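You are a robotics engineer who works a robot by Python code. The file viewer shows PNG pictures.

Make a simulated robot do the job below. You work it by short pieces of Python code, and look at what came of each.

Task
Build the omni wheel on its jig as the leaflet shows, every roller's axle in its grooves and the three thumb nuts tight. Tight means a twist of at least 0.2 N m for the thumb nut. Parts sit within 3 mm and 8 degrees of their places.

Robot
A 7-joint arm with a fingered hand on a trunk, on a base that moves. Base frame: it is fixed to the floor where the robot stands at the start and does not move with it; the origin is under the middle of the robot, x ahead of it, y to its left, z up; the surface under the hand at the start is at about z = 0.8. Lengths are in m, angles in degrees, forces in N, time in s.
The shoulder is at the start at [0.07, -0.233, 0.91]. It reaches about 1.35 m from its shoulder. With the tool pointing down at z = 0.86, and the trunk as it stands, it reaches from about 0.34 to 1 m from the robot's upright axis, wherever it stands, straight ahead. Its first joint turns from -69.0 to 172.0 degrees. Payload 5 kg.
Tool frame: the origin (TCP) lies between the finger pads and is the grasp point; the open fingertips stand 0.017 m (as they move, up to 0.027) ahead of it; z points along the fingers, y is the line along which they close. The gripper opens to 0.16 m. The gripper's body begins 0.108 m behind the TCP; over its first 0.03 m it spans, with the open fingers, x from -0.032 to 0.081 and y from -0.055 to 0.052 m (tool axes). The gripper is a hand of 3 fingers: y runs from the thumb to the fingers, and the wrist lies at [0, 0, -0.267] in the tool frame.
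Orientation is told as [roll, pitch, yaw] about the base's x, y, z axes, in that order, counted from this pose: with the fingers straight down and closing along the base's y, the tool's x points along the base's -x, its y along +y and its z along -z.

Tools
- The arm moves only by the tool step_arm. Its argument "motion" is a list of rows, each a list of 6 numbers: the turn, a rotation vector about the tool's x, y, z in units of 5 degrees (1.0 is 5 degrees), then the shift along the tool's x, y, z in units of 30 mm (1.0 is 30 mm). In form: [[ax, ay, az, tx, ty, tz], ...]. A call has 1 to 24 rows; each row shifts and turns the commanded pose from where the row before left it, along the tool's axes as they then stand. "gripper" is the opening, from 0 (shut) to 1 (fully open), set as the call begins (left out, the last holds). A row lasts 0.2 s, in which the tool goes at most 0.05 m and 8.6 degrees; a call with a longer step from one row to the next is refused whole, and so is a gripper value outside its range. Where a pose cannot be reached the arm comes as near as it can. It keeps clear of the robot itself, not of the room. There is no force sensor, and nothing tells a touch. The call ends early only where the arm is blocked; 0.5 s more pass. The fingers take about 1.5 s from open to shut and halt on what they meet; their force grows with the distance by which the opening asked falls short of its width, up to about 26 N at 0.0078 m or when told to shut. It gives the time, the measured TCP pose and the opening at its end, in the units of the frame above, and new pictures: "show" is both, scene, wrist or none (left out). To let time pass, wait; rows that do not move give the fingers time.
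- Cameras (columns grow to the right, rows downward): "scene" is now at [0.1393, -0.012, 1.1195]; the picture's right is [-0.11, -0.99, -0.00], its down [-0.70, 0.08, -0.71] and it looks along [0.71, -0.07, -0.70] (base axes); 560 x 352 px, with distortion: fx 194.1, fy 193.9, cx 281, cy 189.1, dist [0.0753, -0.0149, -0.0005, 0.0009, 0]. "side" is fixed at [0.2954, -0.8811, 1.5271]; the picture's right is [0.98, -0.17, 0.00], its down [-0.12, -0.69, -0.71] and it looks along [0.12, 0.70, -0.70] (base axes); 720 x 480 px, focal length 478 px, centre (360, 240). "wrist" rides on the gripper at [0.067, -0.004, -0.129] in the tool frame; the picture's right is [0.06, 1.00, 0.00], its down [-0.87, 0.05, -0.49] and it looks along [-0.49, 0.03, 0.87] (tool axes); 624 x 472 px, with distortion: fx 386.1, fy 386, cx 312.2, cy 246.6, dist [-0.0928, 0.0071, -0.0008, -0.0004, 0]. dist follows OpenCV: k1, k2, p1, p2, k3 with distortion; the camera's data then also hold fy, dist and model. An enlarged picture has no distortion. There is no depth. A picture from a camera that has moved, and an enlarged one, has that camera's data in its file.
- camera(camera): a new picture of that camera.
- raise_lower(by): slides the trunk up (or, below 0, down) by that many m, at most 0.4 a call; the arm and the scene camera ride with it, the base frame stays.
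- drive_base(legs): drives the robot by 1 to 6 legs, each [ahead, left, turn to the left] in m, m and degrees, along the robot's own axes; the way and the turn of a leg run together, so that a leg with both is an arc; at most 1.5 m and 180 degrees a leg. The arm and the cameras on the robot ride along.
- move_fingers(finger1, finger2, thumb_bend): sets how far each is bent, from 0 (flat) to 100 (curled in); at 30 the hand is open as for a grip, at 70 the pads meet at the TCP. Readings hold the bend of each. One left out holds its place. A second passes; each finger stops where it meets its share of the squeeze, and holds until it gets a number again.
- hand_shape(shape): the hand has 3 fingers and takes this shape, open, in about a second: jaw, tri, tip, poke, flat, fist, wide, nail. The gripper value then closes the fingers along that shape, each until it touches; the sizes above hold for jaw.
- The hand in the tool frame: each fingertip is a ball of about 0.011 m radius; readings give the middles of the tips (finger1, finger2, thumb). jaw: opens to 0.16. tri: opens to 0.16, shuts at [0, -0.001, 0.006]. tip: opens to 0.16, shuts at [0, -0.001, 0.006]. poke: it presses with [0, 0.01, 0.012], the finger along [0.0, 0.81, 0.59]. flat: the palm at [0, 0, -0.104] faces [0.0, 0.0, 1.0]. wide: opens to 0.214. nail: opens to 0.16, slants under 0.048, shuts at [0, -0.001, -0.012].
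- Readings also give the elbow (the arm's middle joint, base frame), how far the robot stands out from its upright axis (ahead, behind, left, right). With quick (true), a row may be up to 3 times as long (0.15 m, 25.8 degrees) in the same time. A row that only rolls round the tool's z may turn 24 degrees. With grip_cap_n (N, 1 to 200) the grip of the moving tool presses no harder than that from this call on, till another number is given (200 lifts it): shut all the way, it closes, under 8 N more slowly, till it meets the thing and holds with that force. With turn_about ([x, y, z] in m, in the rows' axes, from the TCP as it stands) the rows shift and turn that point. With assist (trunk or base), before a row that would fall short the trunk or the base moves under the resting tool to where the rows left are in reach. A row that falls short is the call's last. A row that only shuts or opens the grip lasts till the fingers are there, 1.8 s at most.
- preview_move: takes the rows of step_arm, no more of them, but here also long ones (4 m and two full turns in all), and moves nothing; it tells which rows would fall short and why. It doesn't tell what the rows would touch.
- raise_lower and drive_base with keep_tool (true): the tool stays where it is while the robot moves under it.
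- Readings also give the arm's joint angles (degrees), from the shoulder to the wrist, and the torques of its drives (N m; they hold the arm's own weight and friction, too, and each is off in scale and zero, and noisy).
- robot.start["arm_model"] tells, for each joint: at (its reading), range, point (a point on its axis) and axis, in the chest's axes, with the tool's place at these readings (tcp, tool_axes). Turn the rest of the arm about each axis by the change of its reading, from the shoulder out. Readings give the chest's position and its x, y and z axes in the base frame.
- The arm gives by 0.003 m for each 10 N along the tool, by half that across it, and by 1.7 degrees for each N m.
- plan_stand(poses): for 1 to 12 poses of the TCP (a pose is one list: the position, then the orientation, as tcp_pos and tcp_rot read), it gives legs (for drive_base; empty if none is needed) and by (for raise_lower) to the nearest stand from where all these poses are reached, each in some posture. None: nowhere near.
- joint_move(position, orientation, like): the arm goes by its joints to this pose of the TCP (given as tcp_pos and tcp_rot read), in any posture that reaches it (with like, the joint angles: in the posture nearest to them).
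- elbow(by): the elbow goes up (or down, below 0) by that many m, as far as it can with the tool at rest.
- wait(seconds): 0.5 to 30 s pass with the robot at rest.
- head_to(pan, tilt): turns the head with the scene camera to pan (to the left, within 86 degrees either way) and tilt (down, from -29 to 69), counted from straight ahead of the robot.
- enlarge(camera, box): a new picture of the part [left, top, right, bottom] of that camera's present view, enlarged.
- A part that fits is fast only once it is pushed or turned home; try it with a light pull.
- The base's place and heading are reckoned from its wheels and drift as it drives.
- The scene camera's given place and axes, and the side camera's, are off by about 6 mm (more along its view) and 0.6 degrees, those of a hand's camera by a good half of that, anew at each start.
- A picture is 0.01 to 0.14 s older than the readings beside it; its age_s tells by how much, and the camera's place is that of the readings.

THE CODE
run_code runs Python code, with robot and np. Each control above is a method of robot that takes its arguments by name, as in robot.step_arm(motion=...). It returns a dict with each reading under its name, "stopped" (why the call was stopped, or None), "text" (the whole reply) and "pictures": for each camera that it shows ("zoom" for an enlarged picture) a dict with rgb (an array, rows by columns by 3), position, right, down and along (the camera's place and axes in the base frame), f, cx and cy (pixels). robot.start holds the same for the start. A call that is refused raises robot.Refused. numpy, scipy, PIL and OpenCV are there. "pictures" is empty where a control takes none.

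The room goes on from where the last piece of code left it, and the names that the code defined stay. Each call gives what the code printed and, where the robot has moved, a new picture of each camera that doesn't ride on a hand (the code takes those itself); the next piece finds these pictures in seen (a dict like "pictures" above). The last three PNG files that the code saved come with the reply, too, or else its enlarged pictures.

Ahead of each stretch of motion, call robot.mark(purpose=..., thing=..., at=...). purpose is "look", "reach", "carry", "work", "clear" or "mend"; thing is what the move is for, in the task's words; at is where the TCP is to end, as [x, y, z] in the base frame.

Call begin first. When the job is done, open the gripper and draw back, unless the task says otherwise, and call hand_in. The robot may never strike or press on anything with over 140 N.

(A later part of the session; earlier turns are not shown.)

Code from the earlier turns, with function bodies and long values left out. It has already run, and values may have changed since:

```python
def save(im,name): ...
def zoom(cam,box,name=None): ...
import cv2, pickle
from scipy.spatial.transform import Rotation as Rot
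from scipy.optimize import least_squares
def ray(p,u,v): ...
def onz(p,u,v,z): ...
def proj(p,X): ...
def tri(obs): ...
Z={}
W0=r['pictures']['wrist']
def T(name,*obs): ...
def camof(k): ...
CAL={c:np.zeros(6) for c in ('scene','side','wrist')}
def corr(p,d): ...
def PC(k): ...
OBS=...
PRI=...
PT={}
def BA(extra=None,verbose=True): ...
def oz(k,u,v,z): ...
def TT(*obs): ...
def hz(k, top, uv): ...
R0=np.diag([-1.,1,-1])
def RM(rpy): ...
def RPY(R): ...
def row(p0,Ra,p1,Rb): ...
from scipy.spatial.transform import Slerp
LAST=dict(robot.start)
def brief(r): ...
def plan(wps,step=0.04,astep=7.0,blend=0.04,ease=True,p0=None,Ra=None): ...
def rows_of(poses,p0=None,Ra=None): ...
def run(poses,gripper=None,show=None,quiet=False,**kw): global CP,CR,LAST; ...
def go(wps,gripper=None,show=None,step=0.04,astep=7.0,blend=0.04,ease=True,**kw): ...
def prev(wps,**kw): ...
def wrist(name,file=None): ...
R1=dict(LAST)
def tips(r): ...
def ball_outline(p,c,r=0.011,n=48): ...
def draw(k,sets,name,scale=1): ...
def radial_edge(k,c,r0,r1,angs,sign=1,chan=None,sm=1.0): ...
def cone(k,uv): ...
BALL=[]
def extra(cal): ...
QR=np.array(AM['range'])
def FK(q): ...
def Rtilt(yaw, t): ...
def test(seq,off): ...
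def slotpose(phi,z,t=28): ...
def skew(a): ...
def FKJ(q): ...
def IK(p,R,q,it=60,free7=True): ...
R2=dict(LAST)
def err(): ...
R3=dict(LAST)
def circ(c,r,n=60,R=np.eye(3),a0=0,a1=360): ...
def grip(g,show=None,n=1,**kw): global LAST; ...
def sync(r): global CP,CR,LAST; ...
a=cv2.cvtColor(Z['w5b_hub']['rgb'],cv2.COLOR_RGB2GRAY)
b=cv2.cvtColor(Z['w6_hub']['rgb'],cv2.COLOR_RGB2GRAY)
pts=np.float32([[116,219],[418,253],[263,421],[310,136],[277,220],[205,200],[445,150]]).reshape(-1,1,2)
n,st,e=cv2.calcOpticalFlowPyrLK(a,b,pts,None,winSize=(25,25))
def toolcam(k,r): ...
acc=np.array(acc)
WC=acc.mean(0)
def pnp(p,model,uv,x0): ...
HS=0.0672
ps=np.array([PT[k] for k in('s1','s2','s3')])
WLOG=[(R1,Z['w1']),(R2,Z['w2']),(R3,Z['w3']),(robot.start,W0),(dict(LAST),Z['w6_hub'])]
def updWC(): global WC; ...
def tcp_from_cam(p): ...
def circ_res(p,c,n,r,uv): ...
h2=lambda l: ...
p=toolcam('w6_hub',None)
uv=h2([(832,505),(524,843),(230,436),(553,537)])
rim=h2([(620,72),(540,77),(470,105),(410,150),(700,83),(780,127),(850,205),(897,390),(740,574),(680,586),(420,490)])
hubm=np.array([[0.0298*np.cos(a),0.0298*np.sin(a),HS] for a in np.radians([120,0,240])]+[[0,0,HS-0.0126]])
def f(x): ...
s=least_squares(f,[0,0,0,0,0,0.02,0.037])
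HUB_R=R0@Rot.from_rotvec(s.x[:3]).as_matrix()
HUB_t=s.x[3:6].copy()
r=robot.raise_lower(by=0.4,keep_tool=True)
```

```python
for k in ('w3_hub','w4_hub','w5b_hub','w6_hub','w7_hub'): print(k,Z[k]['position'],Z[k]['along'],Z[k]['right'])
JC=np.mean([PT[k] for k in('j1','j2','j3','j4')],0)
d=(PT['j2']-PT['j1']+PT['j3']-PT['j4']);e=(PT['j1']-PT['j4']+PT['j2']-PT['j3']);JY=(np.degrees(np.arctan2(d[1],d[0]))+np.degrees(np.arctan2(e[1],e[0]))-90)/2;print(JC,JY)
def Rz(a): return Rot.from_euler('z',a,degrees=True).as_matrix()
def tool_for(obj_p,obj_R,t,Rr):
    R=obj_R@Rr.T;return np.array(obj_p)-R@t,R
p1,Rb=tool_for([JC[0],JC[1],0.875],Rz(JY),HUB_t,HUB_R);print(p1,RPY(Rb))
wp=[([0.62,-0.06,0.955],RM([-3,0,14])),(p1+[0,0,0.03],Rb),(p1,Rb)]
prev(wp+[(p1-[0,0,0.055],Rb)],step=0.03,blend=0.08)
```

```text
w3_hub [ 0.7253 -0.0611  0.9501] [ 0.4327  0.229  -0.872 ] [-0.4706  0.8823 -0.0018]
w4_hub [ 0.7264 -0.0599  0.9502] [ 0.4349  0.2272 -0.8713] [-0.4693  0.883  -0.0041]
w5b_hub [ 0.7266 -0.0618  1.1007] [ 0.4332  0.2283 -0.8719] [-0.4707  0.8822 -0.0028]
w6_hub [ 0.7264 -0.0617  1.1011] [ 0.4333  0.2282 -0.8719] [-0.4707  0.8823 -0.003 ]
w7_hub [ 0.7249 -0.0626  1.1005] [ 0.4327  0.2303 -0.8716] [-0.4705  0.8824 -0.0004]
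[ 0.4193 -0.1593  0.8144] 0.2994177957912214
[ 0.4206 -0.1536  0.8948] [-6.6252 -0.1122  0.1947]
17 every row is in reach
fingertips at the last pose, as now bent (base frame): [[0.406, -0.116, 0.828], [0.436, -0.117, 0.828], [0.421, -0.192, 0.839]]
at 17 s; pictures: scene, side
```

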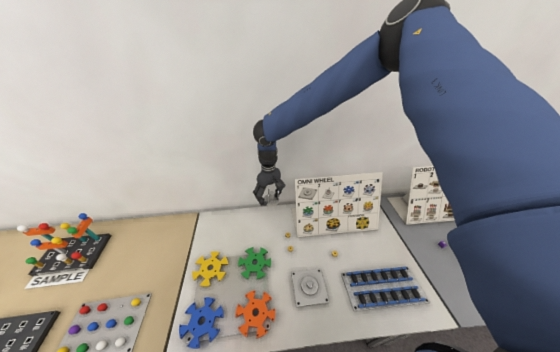

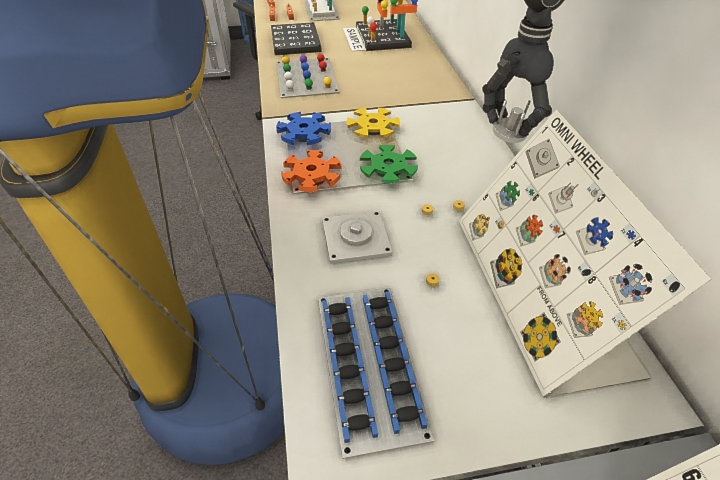

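```python
r=go(wp,step=0.028,blend=0.08)
wrist('w8','a.png');WLOG.append((dict(LAST),Z['w8']))
Z['side8']=zoom('side',[305,160,405,270],'b.png')
for k in ('j1','j2','j3','j4'): print(k,proj(PC('w8'),PT[k]))
```

```text
t 20.9 stop None tcp [0.4216, -0.1534, 0.8922] [-6.5, -0.1, 0.2] | cmd [ 0.4206 -0.1536  0.8948] [-6.6 -0.1  0.2] w 0.0146 bend [66.0, 66.0, 67.0]
  tips [[0.0146, 0.0181, 0.0057], [-0.0147, 0.0183, 0.006], [-0.0002, -0.0182, 0.0046]] q [92.1, 24.9, -128.8, 136.2, -67.5, -23.4, 106.7] tq [40.61, 0.69, 14.98, 8.49, -0.72, -0.15, -0.1] chest z 1.4567 elbow [0.5888, -0.4414, 1.4526]
j1 [[437.0944  56.585 ]]
j2 [[398.0017 254.3505]]
j3 [[219.9171 234.4514]]
j4 [[210.5815  38.7397]]
at 21 s; pictures: scene, side, a.png, b.png
```

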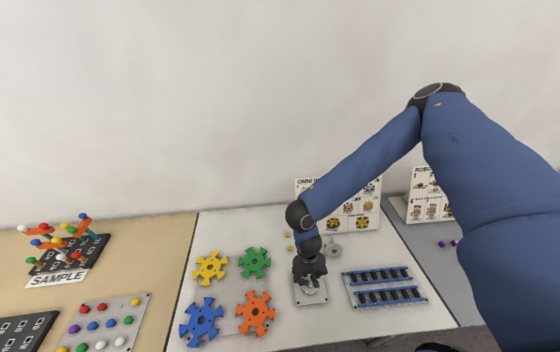

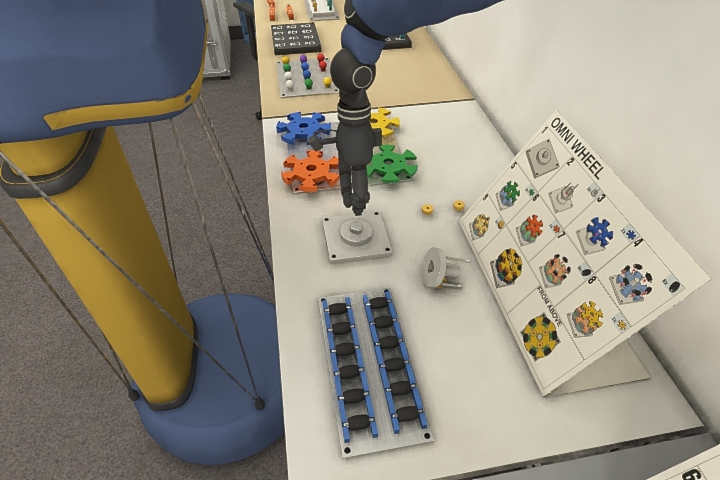

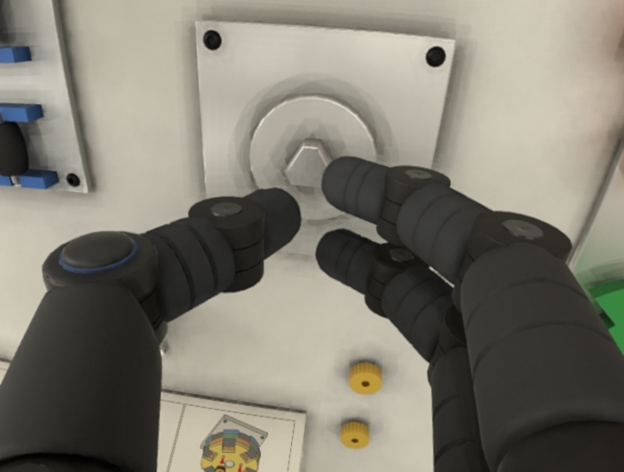

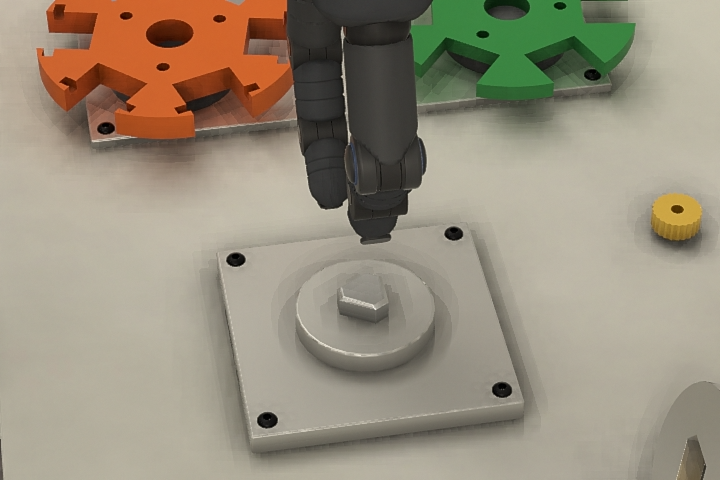

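```python
Z['side9']=zoom('side',[405,235,490,305],'a.png')
Z['scene9']=zoom('scene',[310,230,365,270],'b.png')
Z['w8_jig']=zoom('wrist',[185,10,465,260],'c.png')
Z['w8_nuts']=zoom('wrist',[310,350,410,460])
```

```text
at 21 s; pictures: a.png, b.png, c.png
```

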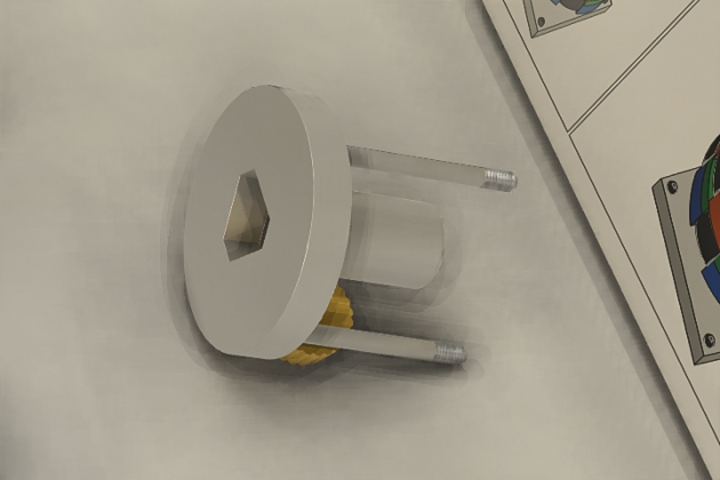

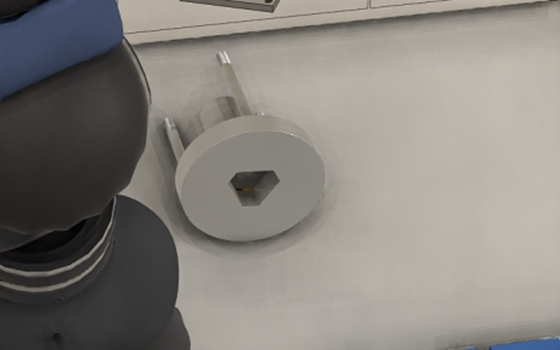

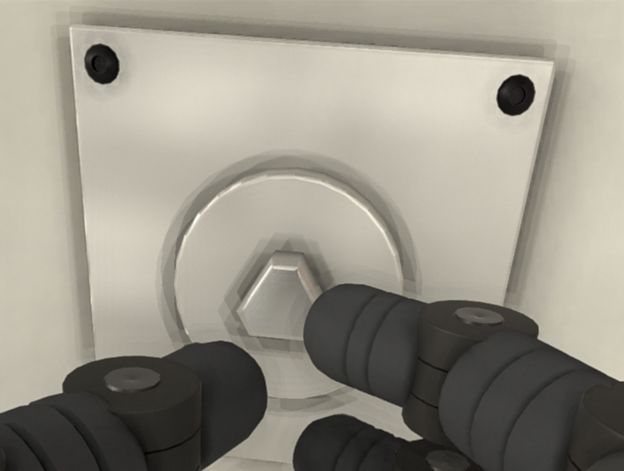

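```python
import re
VE={}   # per view pose error
def viewof(k):
    m=re.match(r'(w\d+)',k)
    if m: return m.group(1)
    if k.startswith('side'): return None
    m=re.match(r'(scene\d+)',k)
    return m.group(1) if m and k!='scene0' else None
def PC(k):
    p=corr(Z[k],CAL[camof(k)]); v=viewof(k)
    return corr(p,VE[v]) if v in VE else p
VS=np.r_[[np.radians(.1)]*3,[.0006]*3]
BALLT=[]  # fingertip balls, in the tool frame
for (k,X,uv),i in zip(BALL,range(3)): BALLT.append((k,np.array(R1['fingertips'][i]),uv))
def BA(verbose=False):
    names=list(OBS); gs=sorted({g for g,_ in OBS.values() if g})
    keys={k for n in names for k,_,_ in OBS[n][1]}; views=sorted({viewof(k) for k in keys}-{None})
    x0=list(np.concatenate([CAL[c] for c in CAL])); vi={}
    for v in views: vi[v]=len(x0);x0+=list(VE.get(v,np.zeros(6)))
    idx={}
    for n in names:
        g,ob=OBS[n];X=PT.get(n)
        if X is None: X=tri([(PC(k),u,v) for k,u,v in ob])[0] if len(ob)>1 else onz(PC(ob[0][0]),*ob[0][1:],0.82)
        idx[n]=len(x0); x0+=list(X)
    gi={g:len(x0)+i for i,g in enumerate(gs)}
    x0+=[np.mean([x0[idx[n]+2] for n in names if OBS[n][0]==g]) for g in gs]
    byk={k:[(idx[n],u,v,n) for n in names for kk,u,v in OBS[n][1] if kk==k] for k in keys}
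    def res(x,rep=False):
        cal={c:x[6*i:6*i+6] for i,c in enumerate(CAL)}
        r=[cal[c]/PRI[c] for c in cal]+[x[vi[v]:vi[v]+6]/VS for v in views]
        for k in keys:
            p=corr(Z[k],cal[camof(k)]);v=viewof(k)
            if v: p=corr(p,x[vi[v]:vi[v]+6])
            X=np.array([x[i:i+3] for i,_,_,_ in byk[k]]);uv=np.array([(u,v) for _,u,v,_ in byk[k]])
            e=proj(p,X)-uv;sig=np.hypot(1.0,0.00015*p['f']/np.linalg.norm(X-p['position'],axis=1))
            r.append((e/sig[:,None]).ravel())
            if rep:
                for o,ee,s_ in zip(byk[k],e,sig):
                    if np.linalg.norm(ee)/s_>2.2: print('  res',o[3],k,ee)
        r.append([(x[idx[n]+2]-x[gi[OBS[n][0]]])/0.0001 for n in names if OBS[n][0]])
        for k,X,uv in BALLT:
            p=dict(Z[k]);p['position'],p['right'],p['down'],p['along']=WC;p=corr(p,cal['wrist'])
            r.append((proj(p,X)[0]-uv)*np.linalg.norm(X-p['position'])/p['f']/0.0005)
        return np.concatenate(r)
    s=least_squares(res,np.array(x0),x_scale=0.001,loss='soft_l1',f_scale=2);x=s.x
    for i,c in enumerate(CAL): CAL[c]=x[6*i:6*i+6].copy()
    for v in views: VE[v]=x[vi[v]:vi[v]+6].copy()
    for n in names: PT[n]=x[idx[n]:idx[n]+3].copy()
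    res(x,True);sd=np.sqrt(np.diag(np.linalg.pinv(s.jac.T@s.jac)))
    print('cost',round(s.cost,1),len(s.fun)-len(x))
    for i,c in enumerate(CAL): print(c,np.degrees(CAL[c][:3]).round(2),(CAL[c][3:]*1000).round(1),'+-',np.degrees(sd[6*i:6*i+3]).round(2),(sd[6*i+3:6*i+6]*1000).round(1))
    for n in (names if verbose is True else verbose or []): print(n,PT[n],(sd[idx[n]:idx[n]+3]*1000).round(1))
updWC()
OBS['j4'][1].append(('w8_jig',99,63));OBS['j1'][1].append(('w8_jig',518,94))
OBS['kc']=(None,[('w8_jig',283,306),('side_key',397,208),('scene_key',272,160)])
OBS['n1'][1].append(('w8',354,436));OBS['n2'][1].append(('w8',365.3,383.5));OBS['k2'][1].append(('w8',72,180))
BA(['j1','j2','j3','j4','kc','n1','n2','n3','s1'])
draw('side9',[],'a.png',1.6);draw('scene9',[],'b.png',2)
```

```text
res n1 w8 [0.1914 2.715 ]
  res kc side_key [ 2.9669 -2.2267]
cost 24.6 121
scene [-0.2   0.37  0.06] [-4.  -0.2 -6. ] +- [0.11 0.09 0.09] [1.2 1.3 1.2]
side [-0.55  0.1  -0.12] [ 3.3 -1.8  1.8] +- [0.11 0.11 0.1 ] [2.3 2.3 2.4]
wrist [-0.53  0.14 -0.09] [1.2 1.9 1. ] +- [0.16 0.15 0.13] [0.5 0.5 0.7]
j1 [ 0.3624 -0.1036  0.8142] [0.7 0.8 1.1]
j2 [ 0.4745 -0.1033  0.8142] [0.7 0.7 1.1]
j3 [ 0.4753 -0.2154  0.8142] [0.8 0.7 1.1]
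j4 [ 0.3633 -0.216   0.8142] [0.8 0.8 1.1]
kc [ 0.4184 -0.1592  0.8355] [0.7 0.7 1.1]
n1 [ 0.6654 -0.1056  0.8155] [0.6 0.5 1. ]
n2 [ 0.5912 -0.107   0.8155] [0.7 0.7 1. ]
n3 [ 0.5453 -0.309   0.8155] [0.9 0.8 1. ]
s1 [ 0.7583 -0.0119  0.8705] [0.6 0.5 1. ]
at 21 s; pictures: a.png, b.png
```

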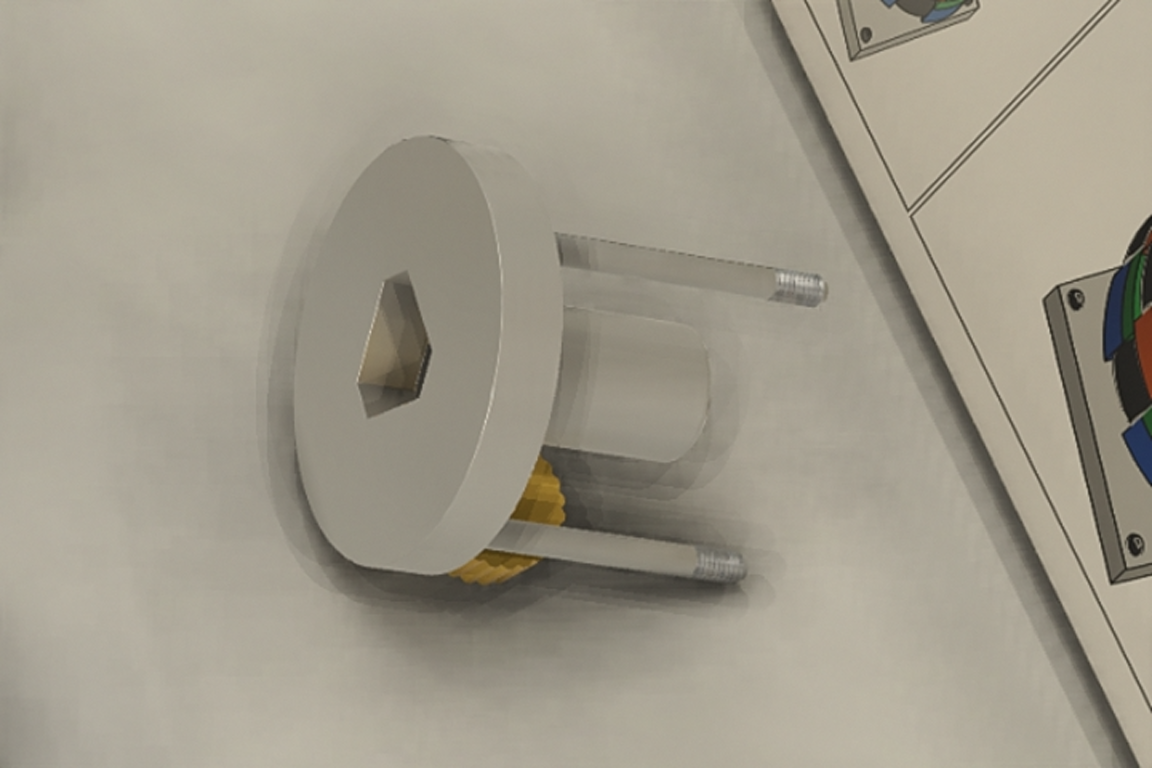

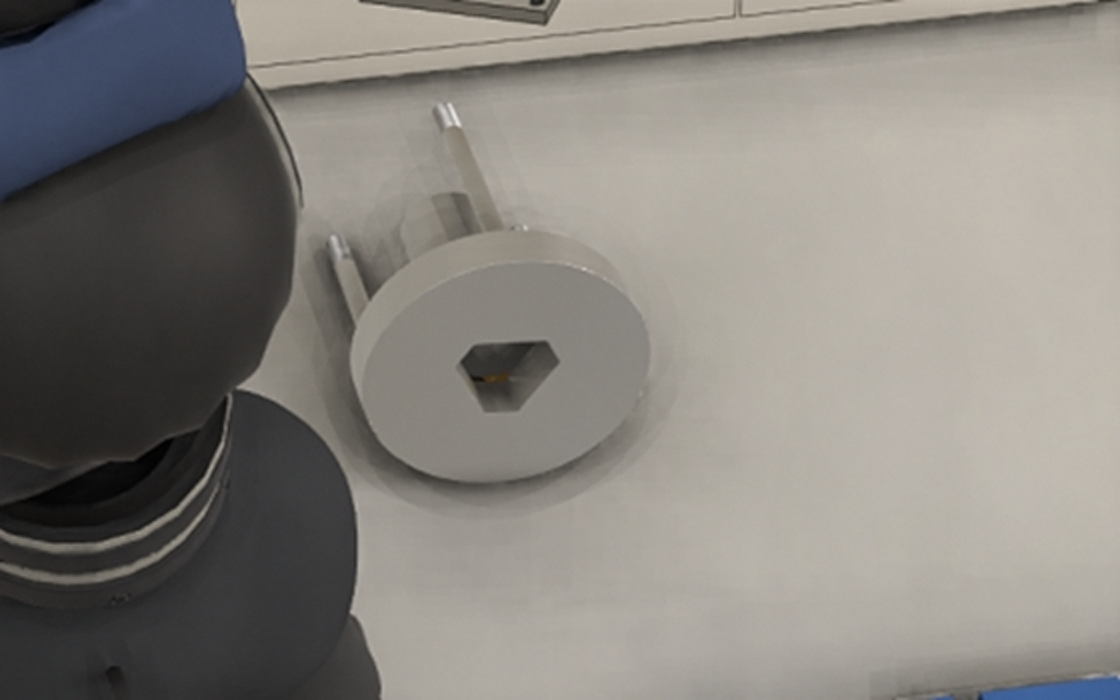

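```python
hs=lambda l,s:(np.array(l,float)+.5)/s-.5
pS,pC=PC('side9'),PC('scene9')
rimS=hs([(430,136),(340,215),(297,340),(300,470),(340,550),(440,520),(485,430),(502,300),(490,200),(462,150)],1.6)
rimC=hs([(535,263),(440,285),(380,335),(362,380),(400,452),(490,482),(590,450),(650,360),(610,285)],2)
def f(x):
    R=Rz(15)@Rot.from_euler('y',105,degrees=True).as_matrix()@Rz(180)@Rot.from_rotvec(x[:3]).as_matrix();t=x[3:6]
    X=hubm@R.T+t  # studs: 0 at 120, 1 at 0 (top), 2 at 240
    lo,hi=(0,2) if X[0,1]<X[2,1] else (2,0)
    return np.r_[(proj(pS,X[[1,lo]])-hs([(828,290),(746,568)],1.6)).ravel(),(proj(pC,X[[1,hi]])-hs([(442,102),(333,236)],2)).ravel(),circ_res(pS,t,R[:,2],0.0373,rimS),circ_res(pC,t,R[:,2],0.0373,rimC)]
s=least_squares(f,[0,0,0,0.53,-0.3,0.84]);print(s.fun.round(1))
LH_R=Rz(15)@Rot.from_euler('y',105,degrees=True).as_matrix()@Rz(180)@Rot.from_rotvec(s.x[:3]).as_matrix();LH_t=s.x[3:6].copy()
print(LH_t,'\n',LH_R,'\n',hubm@LH_R.T+LH_t)
print('axis heading',np.degrees(np.arctan2(LH_R[1,2],LH_R[0,2])),'dip',np.degrees(np.arcsin(LH_R[2,2])))
draw('side9',[proj(pS,circ(LH_t,0.0373,R=LH_R)),proj(pS,circ(PT['n3'],0.0135)),proj(pS,circ(PT['n3']-[0,0,0.012],0.0135)),proj(pS,circ(LH_t+LH_R[:,2]*0.0546,0.0122,R=LH_R))],'a.png',1.5)
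```

```text
[-12.3   0.1 -10.1  -1.9   0.8   4.2   3.4   3.7   2.1  -0.9   5.9   4.    1.8  -0.3   1.2  -2.    1.5   2.9  -4.1  -2.9   0.1   1.8   0.5   3.8   3.3   0.7
  -3. ]
[ 0.5415 -0.3     0.8394] 
 [[ 0.3343 -0.0496  0.9412]
 [-0.0076 -0.9987 -0.0499]
 [ 0.9424  0.0096 -0.3343]] 
 [[ 0.5985 -0.3291  0.8032]
 [ 0.6147 -0.3036  0.8451]
 [ 0.6011 -0.2775  0.8027]
 [ 0.5929 -0.3028  0.8212]]
axis heading -3.0360097222790334 dip -19.528814251151626
at 21 s; pictures: a.png
```

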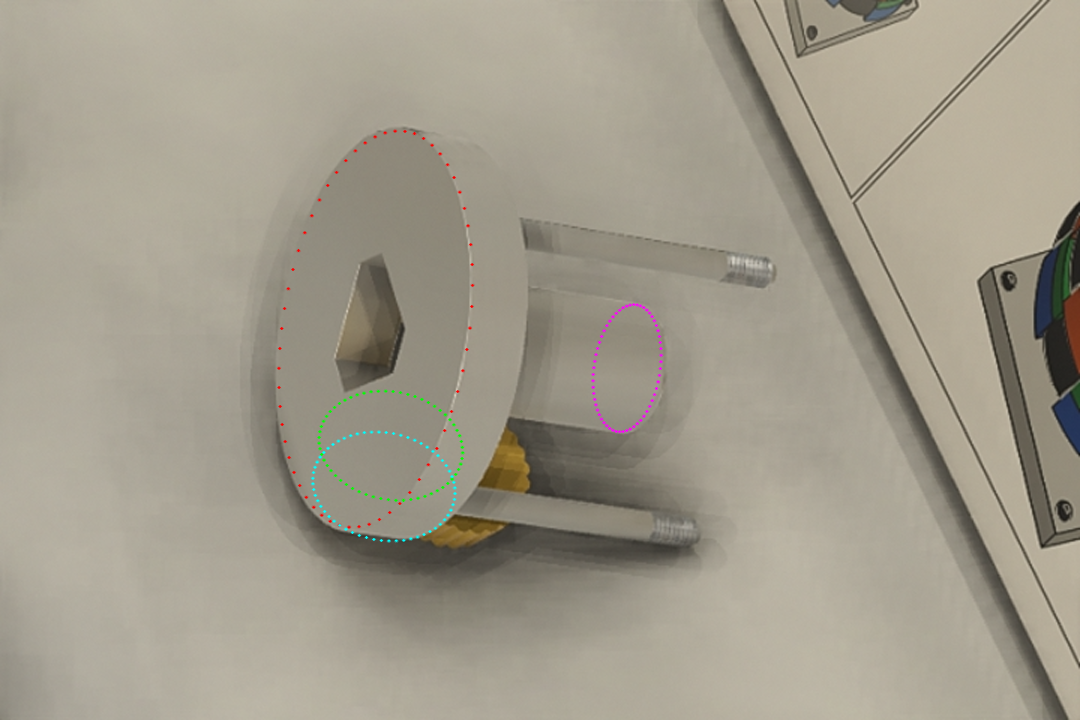

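```python
p=toolcam('w8',None)
def onx(p,u,v,x):
    o,d=ray(p,u,v);return o+d*(x-o[0])/d[0]
print('f1 distal knuckle',onx(p,420,174,0.029),'f1 mid knuckle',onx(p,522,230,0.031))
print('thumb distal knuckle',onx(p,226,209,0.015),'thumb mid',onx(p,100,252,0.018))
R4=dict(tcp_pos=[0.7842,-0.0302,0.8205],tcp_rot=[-0.2,0.2,24.5],fingertips=[[0.0146,0.0446,0.0065],[-0.0155,0.0425,0.0058],[0.0004,-0.0438,0.0046]])
HC=np.mean([PT[k] for k in('s1','s2','s3')],0)
p=PC('scene4')
tp=tips(R4)
draw('scene4',[ball_outline(p,tp[0]),ball_outline(p,tp[2],0.012),proj(p,circ(HC-[0,0,0.0572],0.0373)),proj(p,circ(HC-[0,0,0.0675],0.0373)),proj(p,np.array([PT[k] for k in('s1','s2','s3','ht')]))],'a.png',2.2)
p=toolcam('w4_hub',None)
draw('w4_hub',[ball_outline(p,np.array(t),r_) for t,r_ in zip(R4['fingertips'],(0.0102,0.0102,0.0118))],'b.png',1.5)
Z['side10']=zoom('side',[295,20,405,230],'c.png')
```

```text
f1 distal knuckle [ 0.029   0.0323 -0.0189] f1 mid knuckle [ 0.031   0.0452 -0.0576]
thumb distal knuckle [ 0.015  -0.0259 -0.0222] thumb mid [ 0.018  -0.0488 -0.0555]
at 21 s; pictures: a.png, b.png, c.png
```

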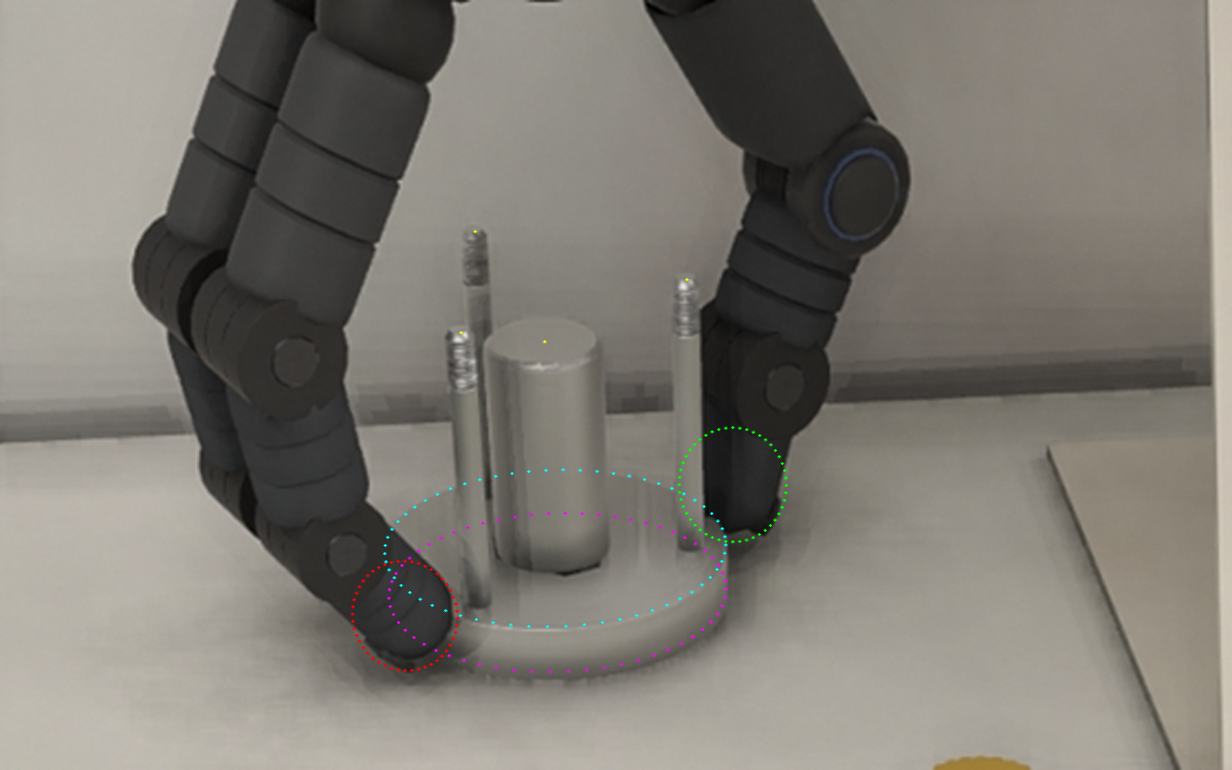

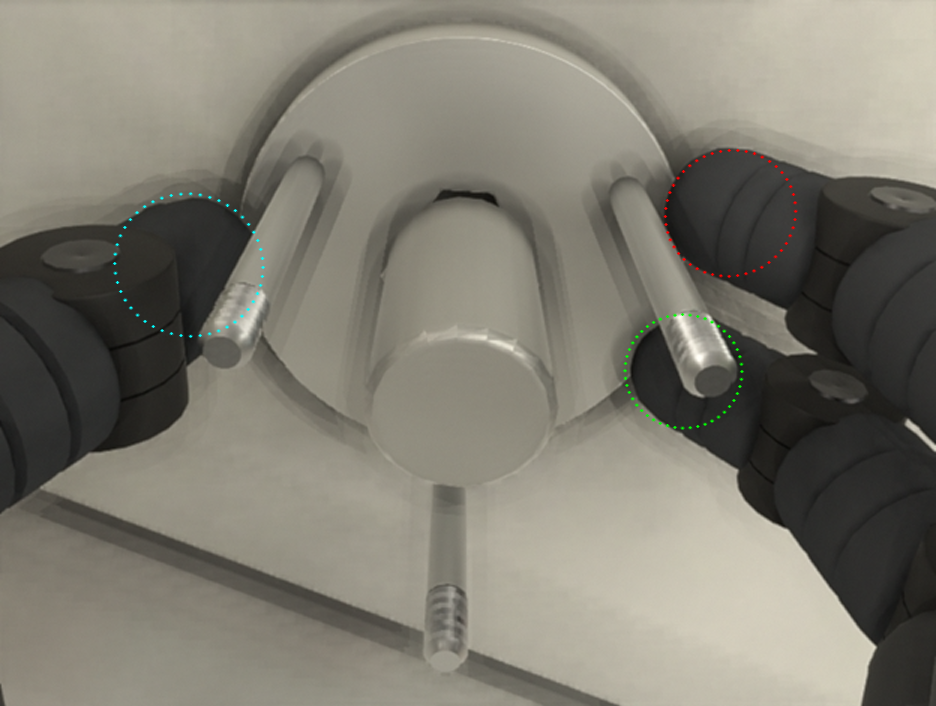

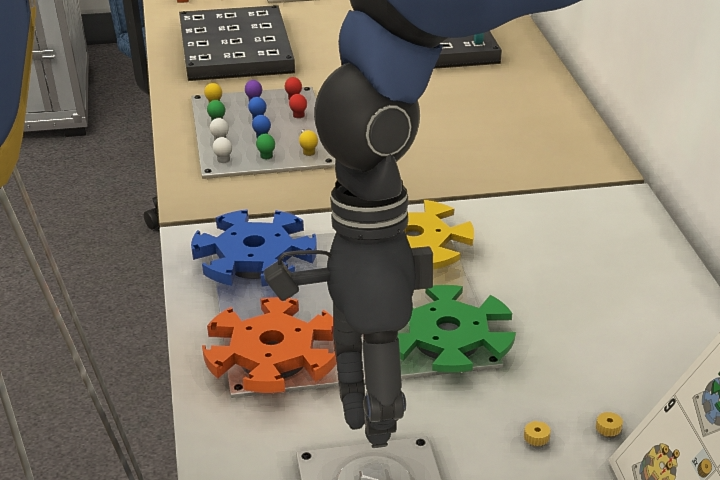

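```python
ZT=0.8025
def hubmodel(H): return np.array([[0.0298*np.cos(a),0.0298*np.sin(a),H] for a in np.radians([120,0,240])]+[[0,0,H-0.0130]])
Rl0=LH_R.copy()
def f(x):
    R=Rl0@Rot.from_rotvec(x[:3]).as_matrix();t=x[3:6]
    X=hubmodel(x[6])@R.T+t; lo,hi=0,2
    low=circ(t+R[:,2]*0.0103,0.0373,360,R)[:,2].min()
    return np.r_[(proj(pS,X[[1,lo]])-hs([(828,290),(746,568)],1.6)).ravel(),(proj(pC,X[[1,hi]])+x[7:9]-hs([(442,102),(333,236)],2)).ravel(),circ_res(pS,t,R[:,2],0.0373,rimS),circ_res(pC,t,R[:,2],0.0373,rimC-x[7:9]),x[7:9]/5,(low-ZT)/0.001,(X[[0,2],2]-0.0022-low)/0.0005]
s=least_squares(f,np.r_[0,0,0,LH_t,0.068,0,0]);print(s.fun.round(1),s.x)
LH_R=Rl0@Rot.from_rotvec(s.x[:3]).as_matrix();LH_t=s.x[3:6].copy();print(LH_t,'\n',LH_R,'\n',hubmodel(s.x[6])@LH_R.T+LH_t)
print('leaflet',TT(('scene_all',169,156),('side_hub',354,432)),TT(('scene0',464,12),('side0',711,283)),TT(('scene0',441,131),('side0',544,396)))
# tool in the hub frame: x along the hub axis, z away from the top stud
GH_R=np.array([[0,0,1.],[0,-1,0],[1,0,0]]).T; GH_R=np.stack([[0,0,1.],np.cross([-1,0,0],[0,0,1.]),[-1,0,0]],1)
GH_t=np.array([0.0075,0,0.0372])
pg,Rg=LH_t+LH_R@GH_t,LH_R@GH_R;print('grasp',pg,RPY(Rg),Rg)
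JC=np.mean([PT[k] for k in('j1','j2','j3','j4')],0);ZP=PT['kc'][2]-0.0107
pp,Rp=np.r_[JC[:2],ZP]+Rz(240+JY)@GH_t,Rz(240+JY)@GH_R;print('place',pp,RPY(Rp),Rp)
wpA=[([0.5,-0.23,0.95],RM([0,0,90])),(pg-Rg[:,2]*0.1,Rg),(pg,Rg)]
wpB=[(pg-Rg[:,2]*0.08,Rg),([0.46,-0.2,0.95],Slerp([0,1],Rot.from_matrix([Rg,Rp]))(0.8).as_matrix()),(pp+[0,0,0.05],Rp),(pp,Rp)]
for off in ([0,0,0],[0.22,0,0]):
    print(off,test(wpA+wpB,np.array(off)))
```

```text
[-0.6  1.9  0.3 -0.3 -1.2  2.   0.4  1.3  1.  -3.5  3.2  2.2  1.2  0.3  1.9 -1.4  1.6  2.4 -1.7 -0.7  1.2  1.7 -1.7  0.7  0.9  0.4 -1.4 -1.3  0.7  1.4 -2.9
 -2.6] [ 0.0019 -0.0008  0.0122  0.5403 -0.3024  0.8425  0.0708 -6.3198  3.4842]
[ 0.5403 -0.3024  0.8425] 
 [[ 0.3344 -0.0519  0.941 ]
 [-0.0198 -0.9986 -0.0481]
 [ 0.9422 -0.0025 -0.335 ]] 
 [[ 0.6006 -0.3313  0.8047]
 [ 0.6169 -0.3064  0.8469]
 [ 0.6033 -0.2797  0.8048]
 [ 0.5947 -0.3052  0.8231]]
leaflet (array([ 0.6514, -0.1509,  0.8053]), [0.0004, 0.0004]) (array([ 0.8047, -0.5734,  1.0627]), [0.0013, 0.0013]) (array([ 0.6558, -0.5707,  0.8038]), [0.0007, 0.0007])
grasp [ 0.5778 -0.3043  0.8371] [ -0.1542 -19.5738 177.0765] [[ 0.941  -0.0519 -0.3344]
 [-0.0481 -0.9986  0.0198]
 [-0.335  -0.0025 -0.9422]]
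solution.py:74: UserWarning: Gimbal lock detected. Setting third angle to zero since it is not possible to uniquely determine all angles.
place [ 0.4152 -0.1661  0.862 ] [119.7006  90.       0.    ] [[ 0.      0.8686  0.4955]
 [ 0.     -0.4955  0.8686]
 [ 1.      0.      0.    ]]
[0, 0, 0] would fall short: row 5, 6, 7 (row 5: joint 3, 7 at its end (1 is at the shoulder); short by 0.066 m and 35.0 degrees; another posture of the arm reaches the last pose; with assist the robot looks for a place from which the rows a
[0.22, 0, 0] would fall short: row 5, 6, 7 (row 5: joint 3, 7 at its end (1 is at the shoulder); short by 0.04 m and 21.0 degrees; another posture of the arm reaches the last pose; with assist the robot looks for a place from which the rows ar
at 21 s; pictures: scene, side
```

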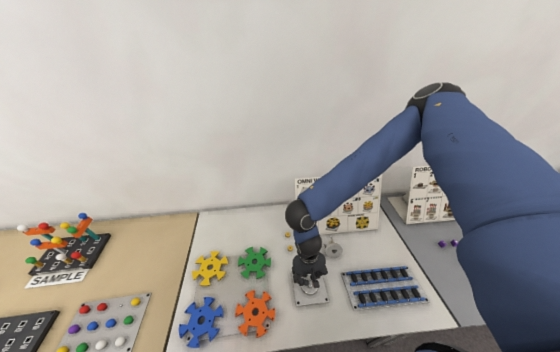

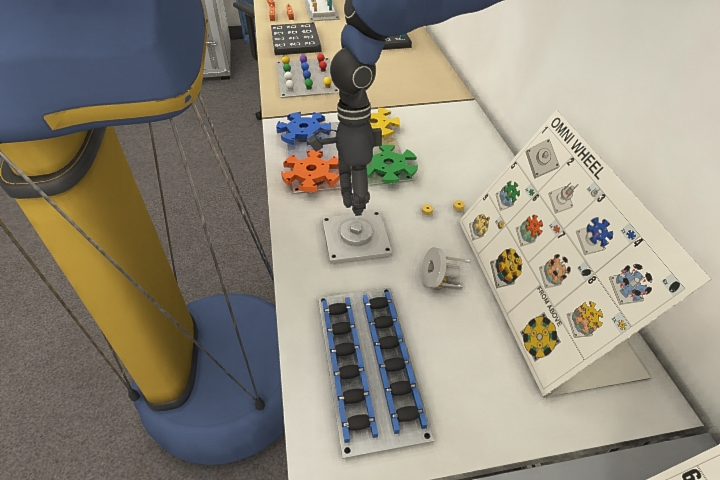

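```python
def IK7(p,R,q,it=80):
    q=np.array(q,float)
    for n in range(it):
        pc,Rc,J,pts=FKJ(q)
        e=np.r_[p-pc,cv2.Rodrigues(R@Rc.T)[0].ravel()]
        Jp=J.T@np.linalg.inv(J@J.T+1e-4*np.eye(6))
        m=np.minimum(q-QR[:,0],QR[:,1]-q); sg=np.where(q-QR[:,0]<QR[:,1]-q,1,-1)
        w=np.exp(-(m-m.min())/8.)*sg
        dq=np.degrees(Jp@e); dq*=min(1,15/(np.abs(dq).max()+1e-9))
        if n<it-6: dq+=(np.eye(7)-Jp@J)@w*5
        q+=dq
    m=np.minimum(q-QR[:,0],QR[:,1]-q)
    return q,(m.min() if np.abs(e).max()<2e-3 else -99),pts
for dx,dz in ((0,0.55),(-0.22,0.55),(-0.22,0.3)):
    ch=np.array([0.006+dx,-0.003,0.907+dz]);q=np.array(LAST['joint angles'])
    print(dx,dz)
    for p,R in wpA+wpB:
        q,m,pts=IK7(np.array(p)-ch,R,q);print('  ',q.round(0),round(m),'elbow',(pts[3]+ch).round(2),'j5',(pts[4]+ch).round(2))
```

```text
0 0.55
   [  98.   46. -124.  133.  -64.  -15.   -7.] 11 elbow [ 0.49 -0.61  1.49] j5 [ 0.52 -0.23  1.31]
   [  99.   43. -128.  105.  -67.   16. -118.] 17 elbow [ 0.5  -0.59  1.5 ] j5 [ 0.71 -0.3   1.28]
   [  88.   43. -125.  103.  -64.    8. -119.] 20 elbow [ 0.5  -0.6   1.43] j5 [ 0.69 -0.3   1.18]
   [  97.   43. -127.  105.  -66.   14. -118.] 18 elbow [ 0.5  -0.6   1.49] j5 [ 0.71 -0.3   1.26]
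   [  70.   75. -142.  132.   34.    1. -217.] -45 elbow [ 0.22 -0.77  1.38] j5 [ 0.26 -0.47  1.08]
   [  65.   49. -165.  117.   78.   18. -225.] -53 elbow [ 0.4  -0.65  1.27] j5 [ 0.22 -0.47  0.93]
   [  62.   38. -172.  108.   92.   12. -220.] -48 elbow [ 0.45 -0.57  1.22] j5 [ 0.22 -0.47  0.87]
-0.22 0.55
   [  99.   38. -123.  106.  -62.   -0.  -25.] 22 elbow [ 0.31 -0.56  1.51] j5 [ 0.5  -0.23  1.31]
   [  96.   25. -132.   68.  -70.   34. -137.] 14 elbow [ 0.37 -0.45  1.49] j5 [ 0.7  -0.27  1.27]
   [  88.   26. -128.   68.  -67.   27. -136.] 17 elbow [ 0.37 -0.46  1.42] j5 [ 0.67 -0.28  1.18]
   [  94.   25. -131.   68.  -69.   32. -137.] 15 elbow [ 0.37 -0.45  1.48] j5 [ 0.69 -0.27  1.25]
   [  90.   57. -152.  114.   38.    0. -192.] -20 elbow [ 0.18 -0.69  1.43] j5 [ 0.26 -0.47  1.07]
   [  77.   40. -163.  100.   78.    9. -200.] -28 elbow [ 0.27 -0.59  1.32] j5 [ 0.22 -0.47  0.92]
   [  71.   38. -161.   93.   80.    9. -198.] -26 elbow [ 0.27 -0.57  1.28] j5 [ 0.22 -0.47  0.87]
-0.22 0.3
   [ 125.   37. -128.  112.  -66.   20.  -20.] 18 elbow [ 0.25 -0.55  1.46] j5 [ 0.47 -0.22  1.31]
   [ 117.   24. -139.   75.  -76.   48. -138.] 8 elbow [ 0.33 -0.44  1.42] j5 [ 0.68 -0.26  1.26]
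   [ 111.   29. -135.   81.  -72.   39. -132.] 12 elbow [ 0.34 -0.48  1.36] j5 [ 0.65 -0.27  1.17]
   [ 116.   25. -138.   77.  -75.   46. -137.] 9 elbow [ 0.33 -0.45  1.41] j5 [ 0.68 -0.26  1.24]
   [ 105.   78. -129.  131.    0.   -1. -182.] -10 elbow [ 0.   -0.78  1.23] j5 [ 0.26 -0.47  1.07]
   [ 100.   67. -151.  127.   42.   12. -205.] -33 elbow [ 0.09 -0.74  1.22] j5 [ 0.22 -0.47  0.92]
   [ 100.   55. -164.  122.   59.   11. -204.] -32 elbow [ 0.18 -0.69  1.23] j5 [ 0.22 -0.47  0.87]
at 21 s; pictures: none, as the robot has not moved
```

```python
GH_R=np.stack([[0,0,-1.],np.cross([-1,0,0],[0,0,-1.]),[-1,0,0]],1)
pg,Rg=LH_t+LH_R@GH_t,LH_R@GH_R;print('grasp',pg,RPY(Rg))
def Ry(a): return Rot.from_euler('y',a,degrees=True).as_matrix()
def standpose(c,hd,tilt):
    # hub centre c when upright; tilted by 'tilt' about its far rim edge, heading hd
    Rh=Rz(hd)@Ry(tilt)@Rz(180); e=np.r_[c,ZT]+Rz(hd)@[0.0373,0,0]
    t=e-Rz(hd)@Ry(tilt)@[0.0373,0,0]
    return t+Rh@GH_t,Rh@GH_R
for hd in (0,-20,20):
  ps,Rs=standpose([0.6,-0.255],hd,22);print(hd,ps,RPY(Rs),'cam low',ps+Rs@[0.081,0,-0.125])
  for dx,dz in ((-0.22,0.55),):
    ch=np.array([0.006+dx,-0.003,0.907+dz]);q=np.array(LAST['joint angles'])
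    for p,R in [(pg-Rg[:,2]*0.1,Rg),(pg,Rg),(ps+[0,0,0.05],Slerp([0,1],Rot.from_matrix([Rg,Rs]))(0.5).as_matrix()),(ps+[0,0,0.03],Rs),(ps,Rs),(ps-Rs[:,2]*0.06,Rs)]:
        q,m,pts=IK7(np.array(p)-ch,R,q);print('  ',q.round(0),round(m),'elbow',(pts[3]+ch).round(2),'j5',(pts[4]+ch).round(2))
  print(test([(pg-Rg[:,2]*0.1,Rg),(pg,Rg),(ps+[0,0,0.03],Rs),(ps,Rs),(ps-Rs[:,2]*0.06,Rs)],np.array([0.22,0,0])))
```

```text
grasp [ 0.5778 -0.3043  0.8371] [ 0.1542 19.5738 -2.9235]
0 [ 0.6097 -0.255   0.8538] [ -0. -68.  -0.] cam low [ 0.4635 -0.255   0.8255]
   [  96.   25. -132.   68.  -70.   33.   43.] 14 elbow [ 0.37 -0.45  1.49] j5 [ 0.7  -0.27  1.27]
   [  88.   26. -128.   68.  -67.   27.   44.] 17 elbow [ 0.37 -0.46  1.42] j5 [ 0.67 -0.28  1.18]
   [  84.   45. -109.  102.  -53.  -29.   53.] 31 elbow [ 0.27 -0.6   1.4 ] j5 [ 0.5  -0.28  1.24]
   [ 31.  49. -75. 107.  37. -46. -39.] 37 elbow [ 0.07 -0.64  1.13] j5 [ 0.29 -0.31  0.97]
   [ 18.  44. -58. 104.  33. -40. -47.] 40 elbow [ 0.01 -0.6   1.06] j5 [ 0.28 -0.3   0.94]
   [ 10.  44. -52. 112.  35. -41. -54.] 32 elbow [-0.05 -0.61  1.05] j5 [ 0.22 -0.29  0.96]
every row is in reach
-20 [ 0.6091 -0.2583  0.8538] [ -0. -68. -20.] cam low [ 0.4717 -0.2083  0.8255]
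   [  96.   25. -132.   68.  -70.   33.   43.] 14 elbow [ 0.37 -0.45  1.49] j5 [ 0.7  -0.27  1.27]
   [  88.   26. -128.   68.  -67.   27.   44.] 17 elbow [ 0.37 -0.46  1.42] j5 [ 0.67 -0.28  1.18]
   [  89.   39. -117.  101.  -59.  -30.   71.] 25 elbow [ 0.31 -0.56  1.43] j5 [ 0.51 -0.23  1.24]
   [  81.   30. -131.  104.  -46.  -85.   89.] 16 elbow [ 0.34 -0.49  1.36] j5 [ 0.4  -0.18  1.07]
   [  81.   27. -135.  101.  -45.  -84.   92.] 12 elbow [ 0.35 -0.47  1.35] j5 [ 0.4  -0.18  1.04]
   [  73.   34. -122.  109.  -50.  -93.   86.] 22 elbow [ 0.31 -0.52  1.3 ] j5 [ 0.36 -0.17  1.06]
every row is in reach
20 [ 0.6091 -0.2517  0.8538] [ -0. -68.  20.] cam low [ 0.4717 -0.3017  0.8255]
   [  96.   25. -132.   68.  -70.   33.   43.] 14 elbow [ 0.37 -0.45  1.49] j5 [ 0.7  -0.27  1.27]
   [  88.   26. -128.   68.  -67.   27.   44.] 17 elbow [ 0.37 -0.46  1.42] j5 [ 0.67 -0.28  1.18]
   [  80.   49. -104.  102.  -48.  -23.   38.] 36 elbow [ 0.24 -0.63  1.38] j5 [ 0.49 -0.33  1.23]
   [ 38.  57. -81. 105.  20. -25. -28.] 39 elbow [ 0.07 -0.69  1.2 ] j5 [ 0.31 -0.4   1.  ]
   [ 31.  55. -74. 102.  19. -22. -31.] 42 elbow [ 0.05 -0.67  1.16] j5 [ 0.3  -0.4   0.97]
   [ 28.  60. -73. 109.  21. -24. -33.] 35 elbow [ 0.01 -0.7   1.19] j5 [ 0.25 -0.42  0.99]
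every row is in reach
at 21 s; pictures: scene, side
```

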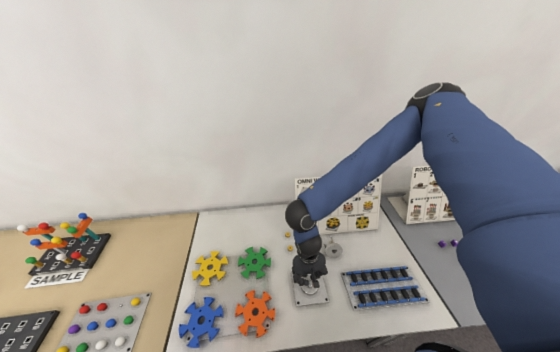

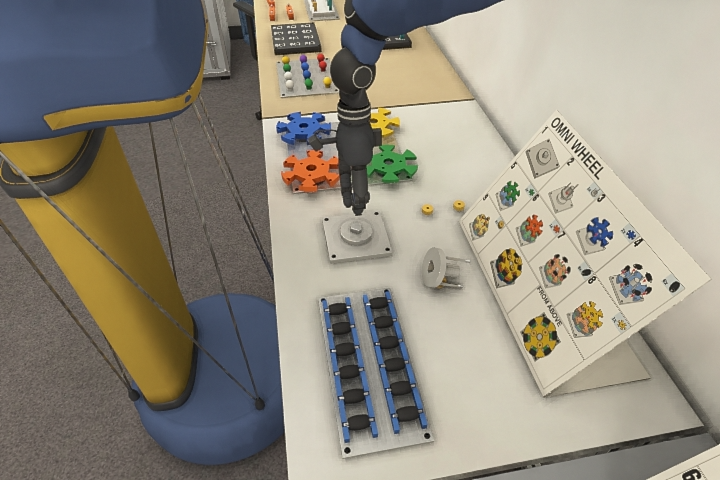

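```python
robot.mark(purpose='mend',thing='hub',at=[0.578,-0.304,0.837])
r=robot.drive_base(legs=[[-0.22,0,0]],keep_tool=True);print(r['text']);sync(r)
wrist('w11','a.png');WLOG.append((dict(LAST),Z['w11']))
Z['w11_jig']=zoom('wrist',[185,10,465,260],'b.png')
for k in ('j1','j4','kc','n1','n2','k2'): print(k,proj(PC('w11'),PT[k]),proj(PC('w11_jig'),PT[k]))
```

```text
time_s: 25.9
tcp_pos: [0.4189, -0.1547, 0.8934]
tcp_rot: [-6.5, -0.3, 0.1]
grip_width: 0.0001
shape: jaw
bend: [72.0, 72.0, 72.0]
fingertips: [[0.0153, 0.0039, 0.0034], [-0.0147, 0.0041, 0.0046], [0.0001, -0.0038, 0.0024]]
joint angles: [94.7, 27.1, -125.5, 111.3, -63.8, -9.2, 81.5]
joint torques: [47.88, -0.6, 18.63, 1.4, -0.28, -0.45, -0.01]
elbow: [0.3648, -0.4644, 1.4869]
trunk travel left (down, up): [-0.857, 0.083]
robot x, y, heading: [-0.2216, -0.0049, -0.0]
stands out: [0.716, 0.28, 0.28, 0.561]
chest position: [-0.2148, -0.0057, 1.4671]
chest axes: [[1.0, -0.0001, -0.004], [0.0001, 1.0, 0.0033], [0.004, -0.0033, 1.0]]
head pan, tilt: [-6.1, 44.5]
t 25.9 stop None tcp [0.4189, -0.1547, 0.8934] [-6.5, -0.3, 0.1] | cmd [ 0.4189 -0.1547  0.8934] [-6.5 -0.3  0.1] w 0.0001 bend [72.0, 72.0, 72.0]
  tips [[0.0153, 0.0039, 0.0034], [-0.0147, 0.0041, 0.0046], [0.0001, -0.0038, 0.0024]] q [94.7, 27.1, -125.5, 111.3, -63.8, -9.2, 81.5] tq [47.88, -0.6, 18.63, 1.4, -0.28, -0.45, -0.01] chest z 1.4671 elbow [0.3648, -0.4644, 1.4869]
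j1 [[438.9055  60.1704]] [[521.5411 101.6298]]
j4 [[213.0936  43.6368]] [[103.6436  71.2011]]
kc [[312.54  171.515]] [[287.5215 311.6572]]
n1 [[356.2899 439.6685]] [[368.0753 801.9688]]
n2 [[367.0328 384.1642]] [[386.6175 696.8139]]
k2 [[ 74.7709 183.1668]] [[-155.293   328.6484]]
at 26 s; pictures: scene, side, a.png, b.png
```

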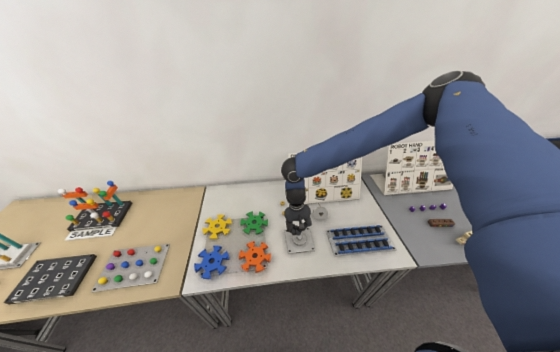

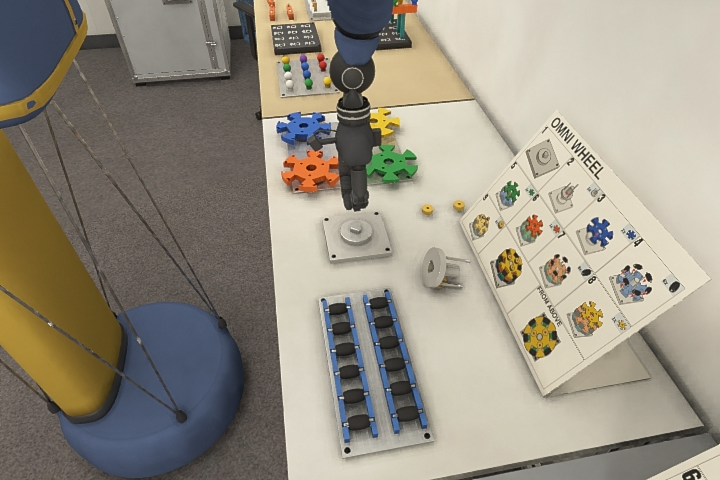

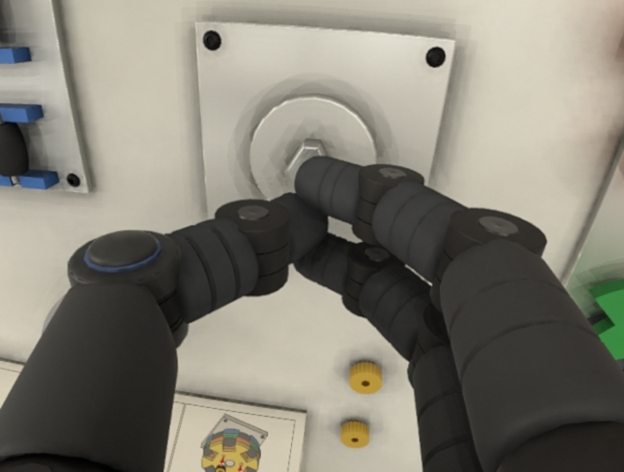

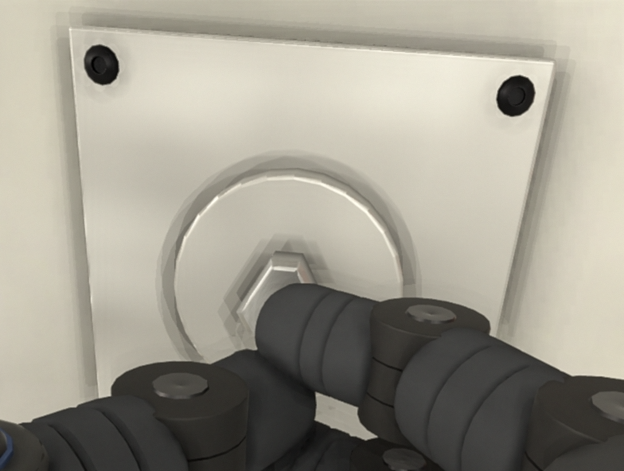

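```python
OFF=np.array([-0.002,-0.001,0.0005])
pre=pg+OFF-Rg[:,2]*0.065
r=go([([0.52,-0.25,0.955],RM([-2,12,-2])),(pre-Rg[:,2]*0.04,Rg),(pre,Rg)],gripper=0.037/0.16,blend=0.05)
def look(name,file='a.png'):
    wrist(name,file);WLOG.append((dict(LAST),Z[name]));updWC()
look('w12')
Z['w12_hub']=zoom('wrist',[200,60,430,300],'b.png')
Z['side12']=zoom('side',[400,190,500,305],'c.png')
```

```text
t 28.9 stop None tcp [0.5967, -0.3047, 0.9012] [0.3, 19.6, -2.8] | cmd [ 0.5976 -0.3066  0.8989] [ 0.2 19.6 -2.9] w 0.036 bend [61.0, 61.0, 61.0]
  tips [[0.0153, 0.0293, 0.0062], [-0.0149, 0.0291, 0.0061], [0.0002, -0.0302, 0.0052]] q [93.2, 26.2, -129.1, 68.8, -69.3, 29.6, 43.8] tq [56.64, -0.9, 17.86, -4.57, -0.88, 0.16, -0.07] chest z 1.4651 elbow [0.3669, -0.4561, 1.4708]
at 29 s; pictures: scene, side, a.png, b.png, c.png
```

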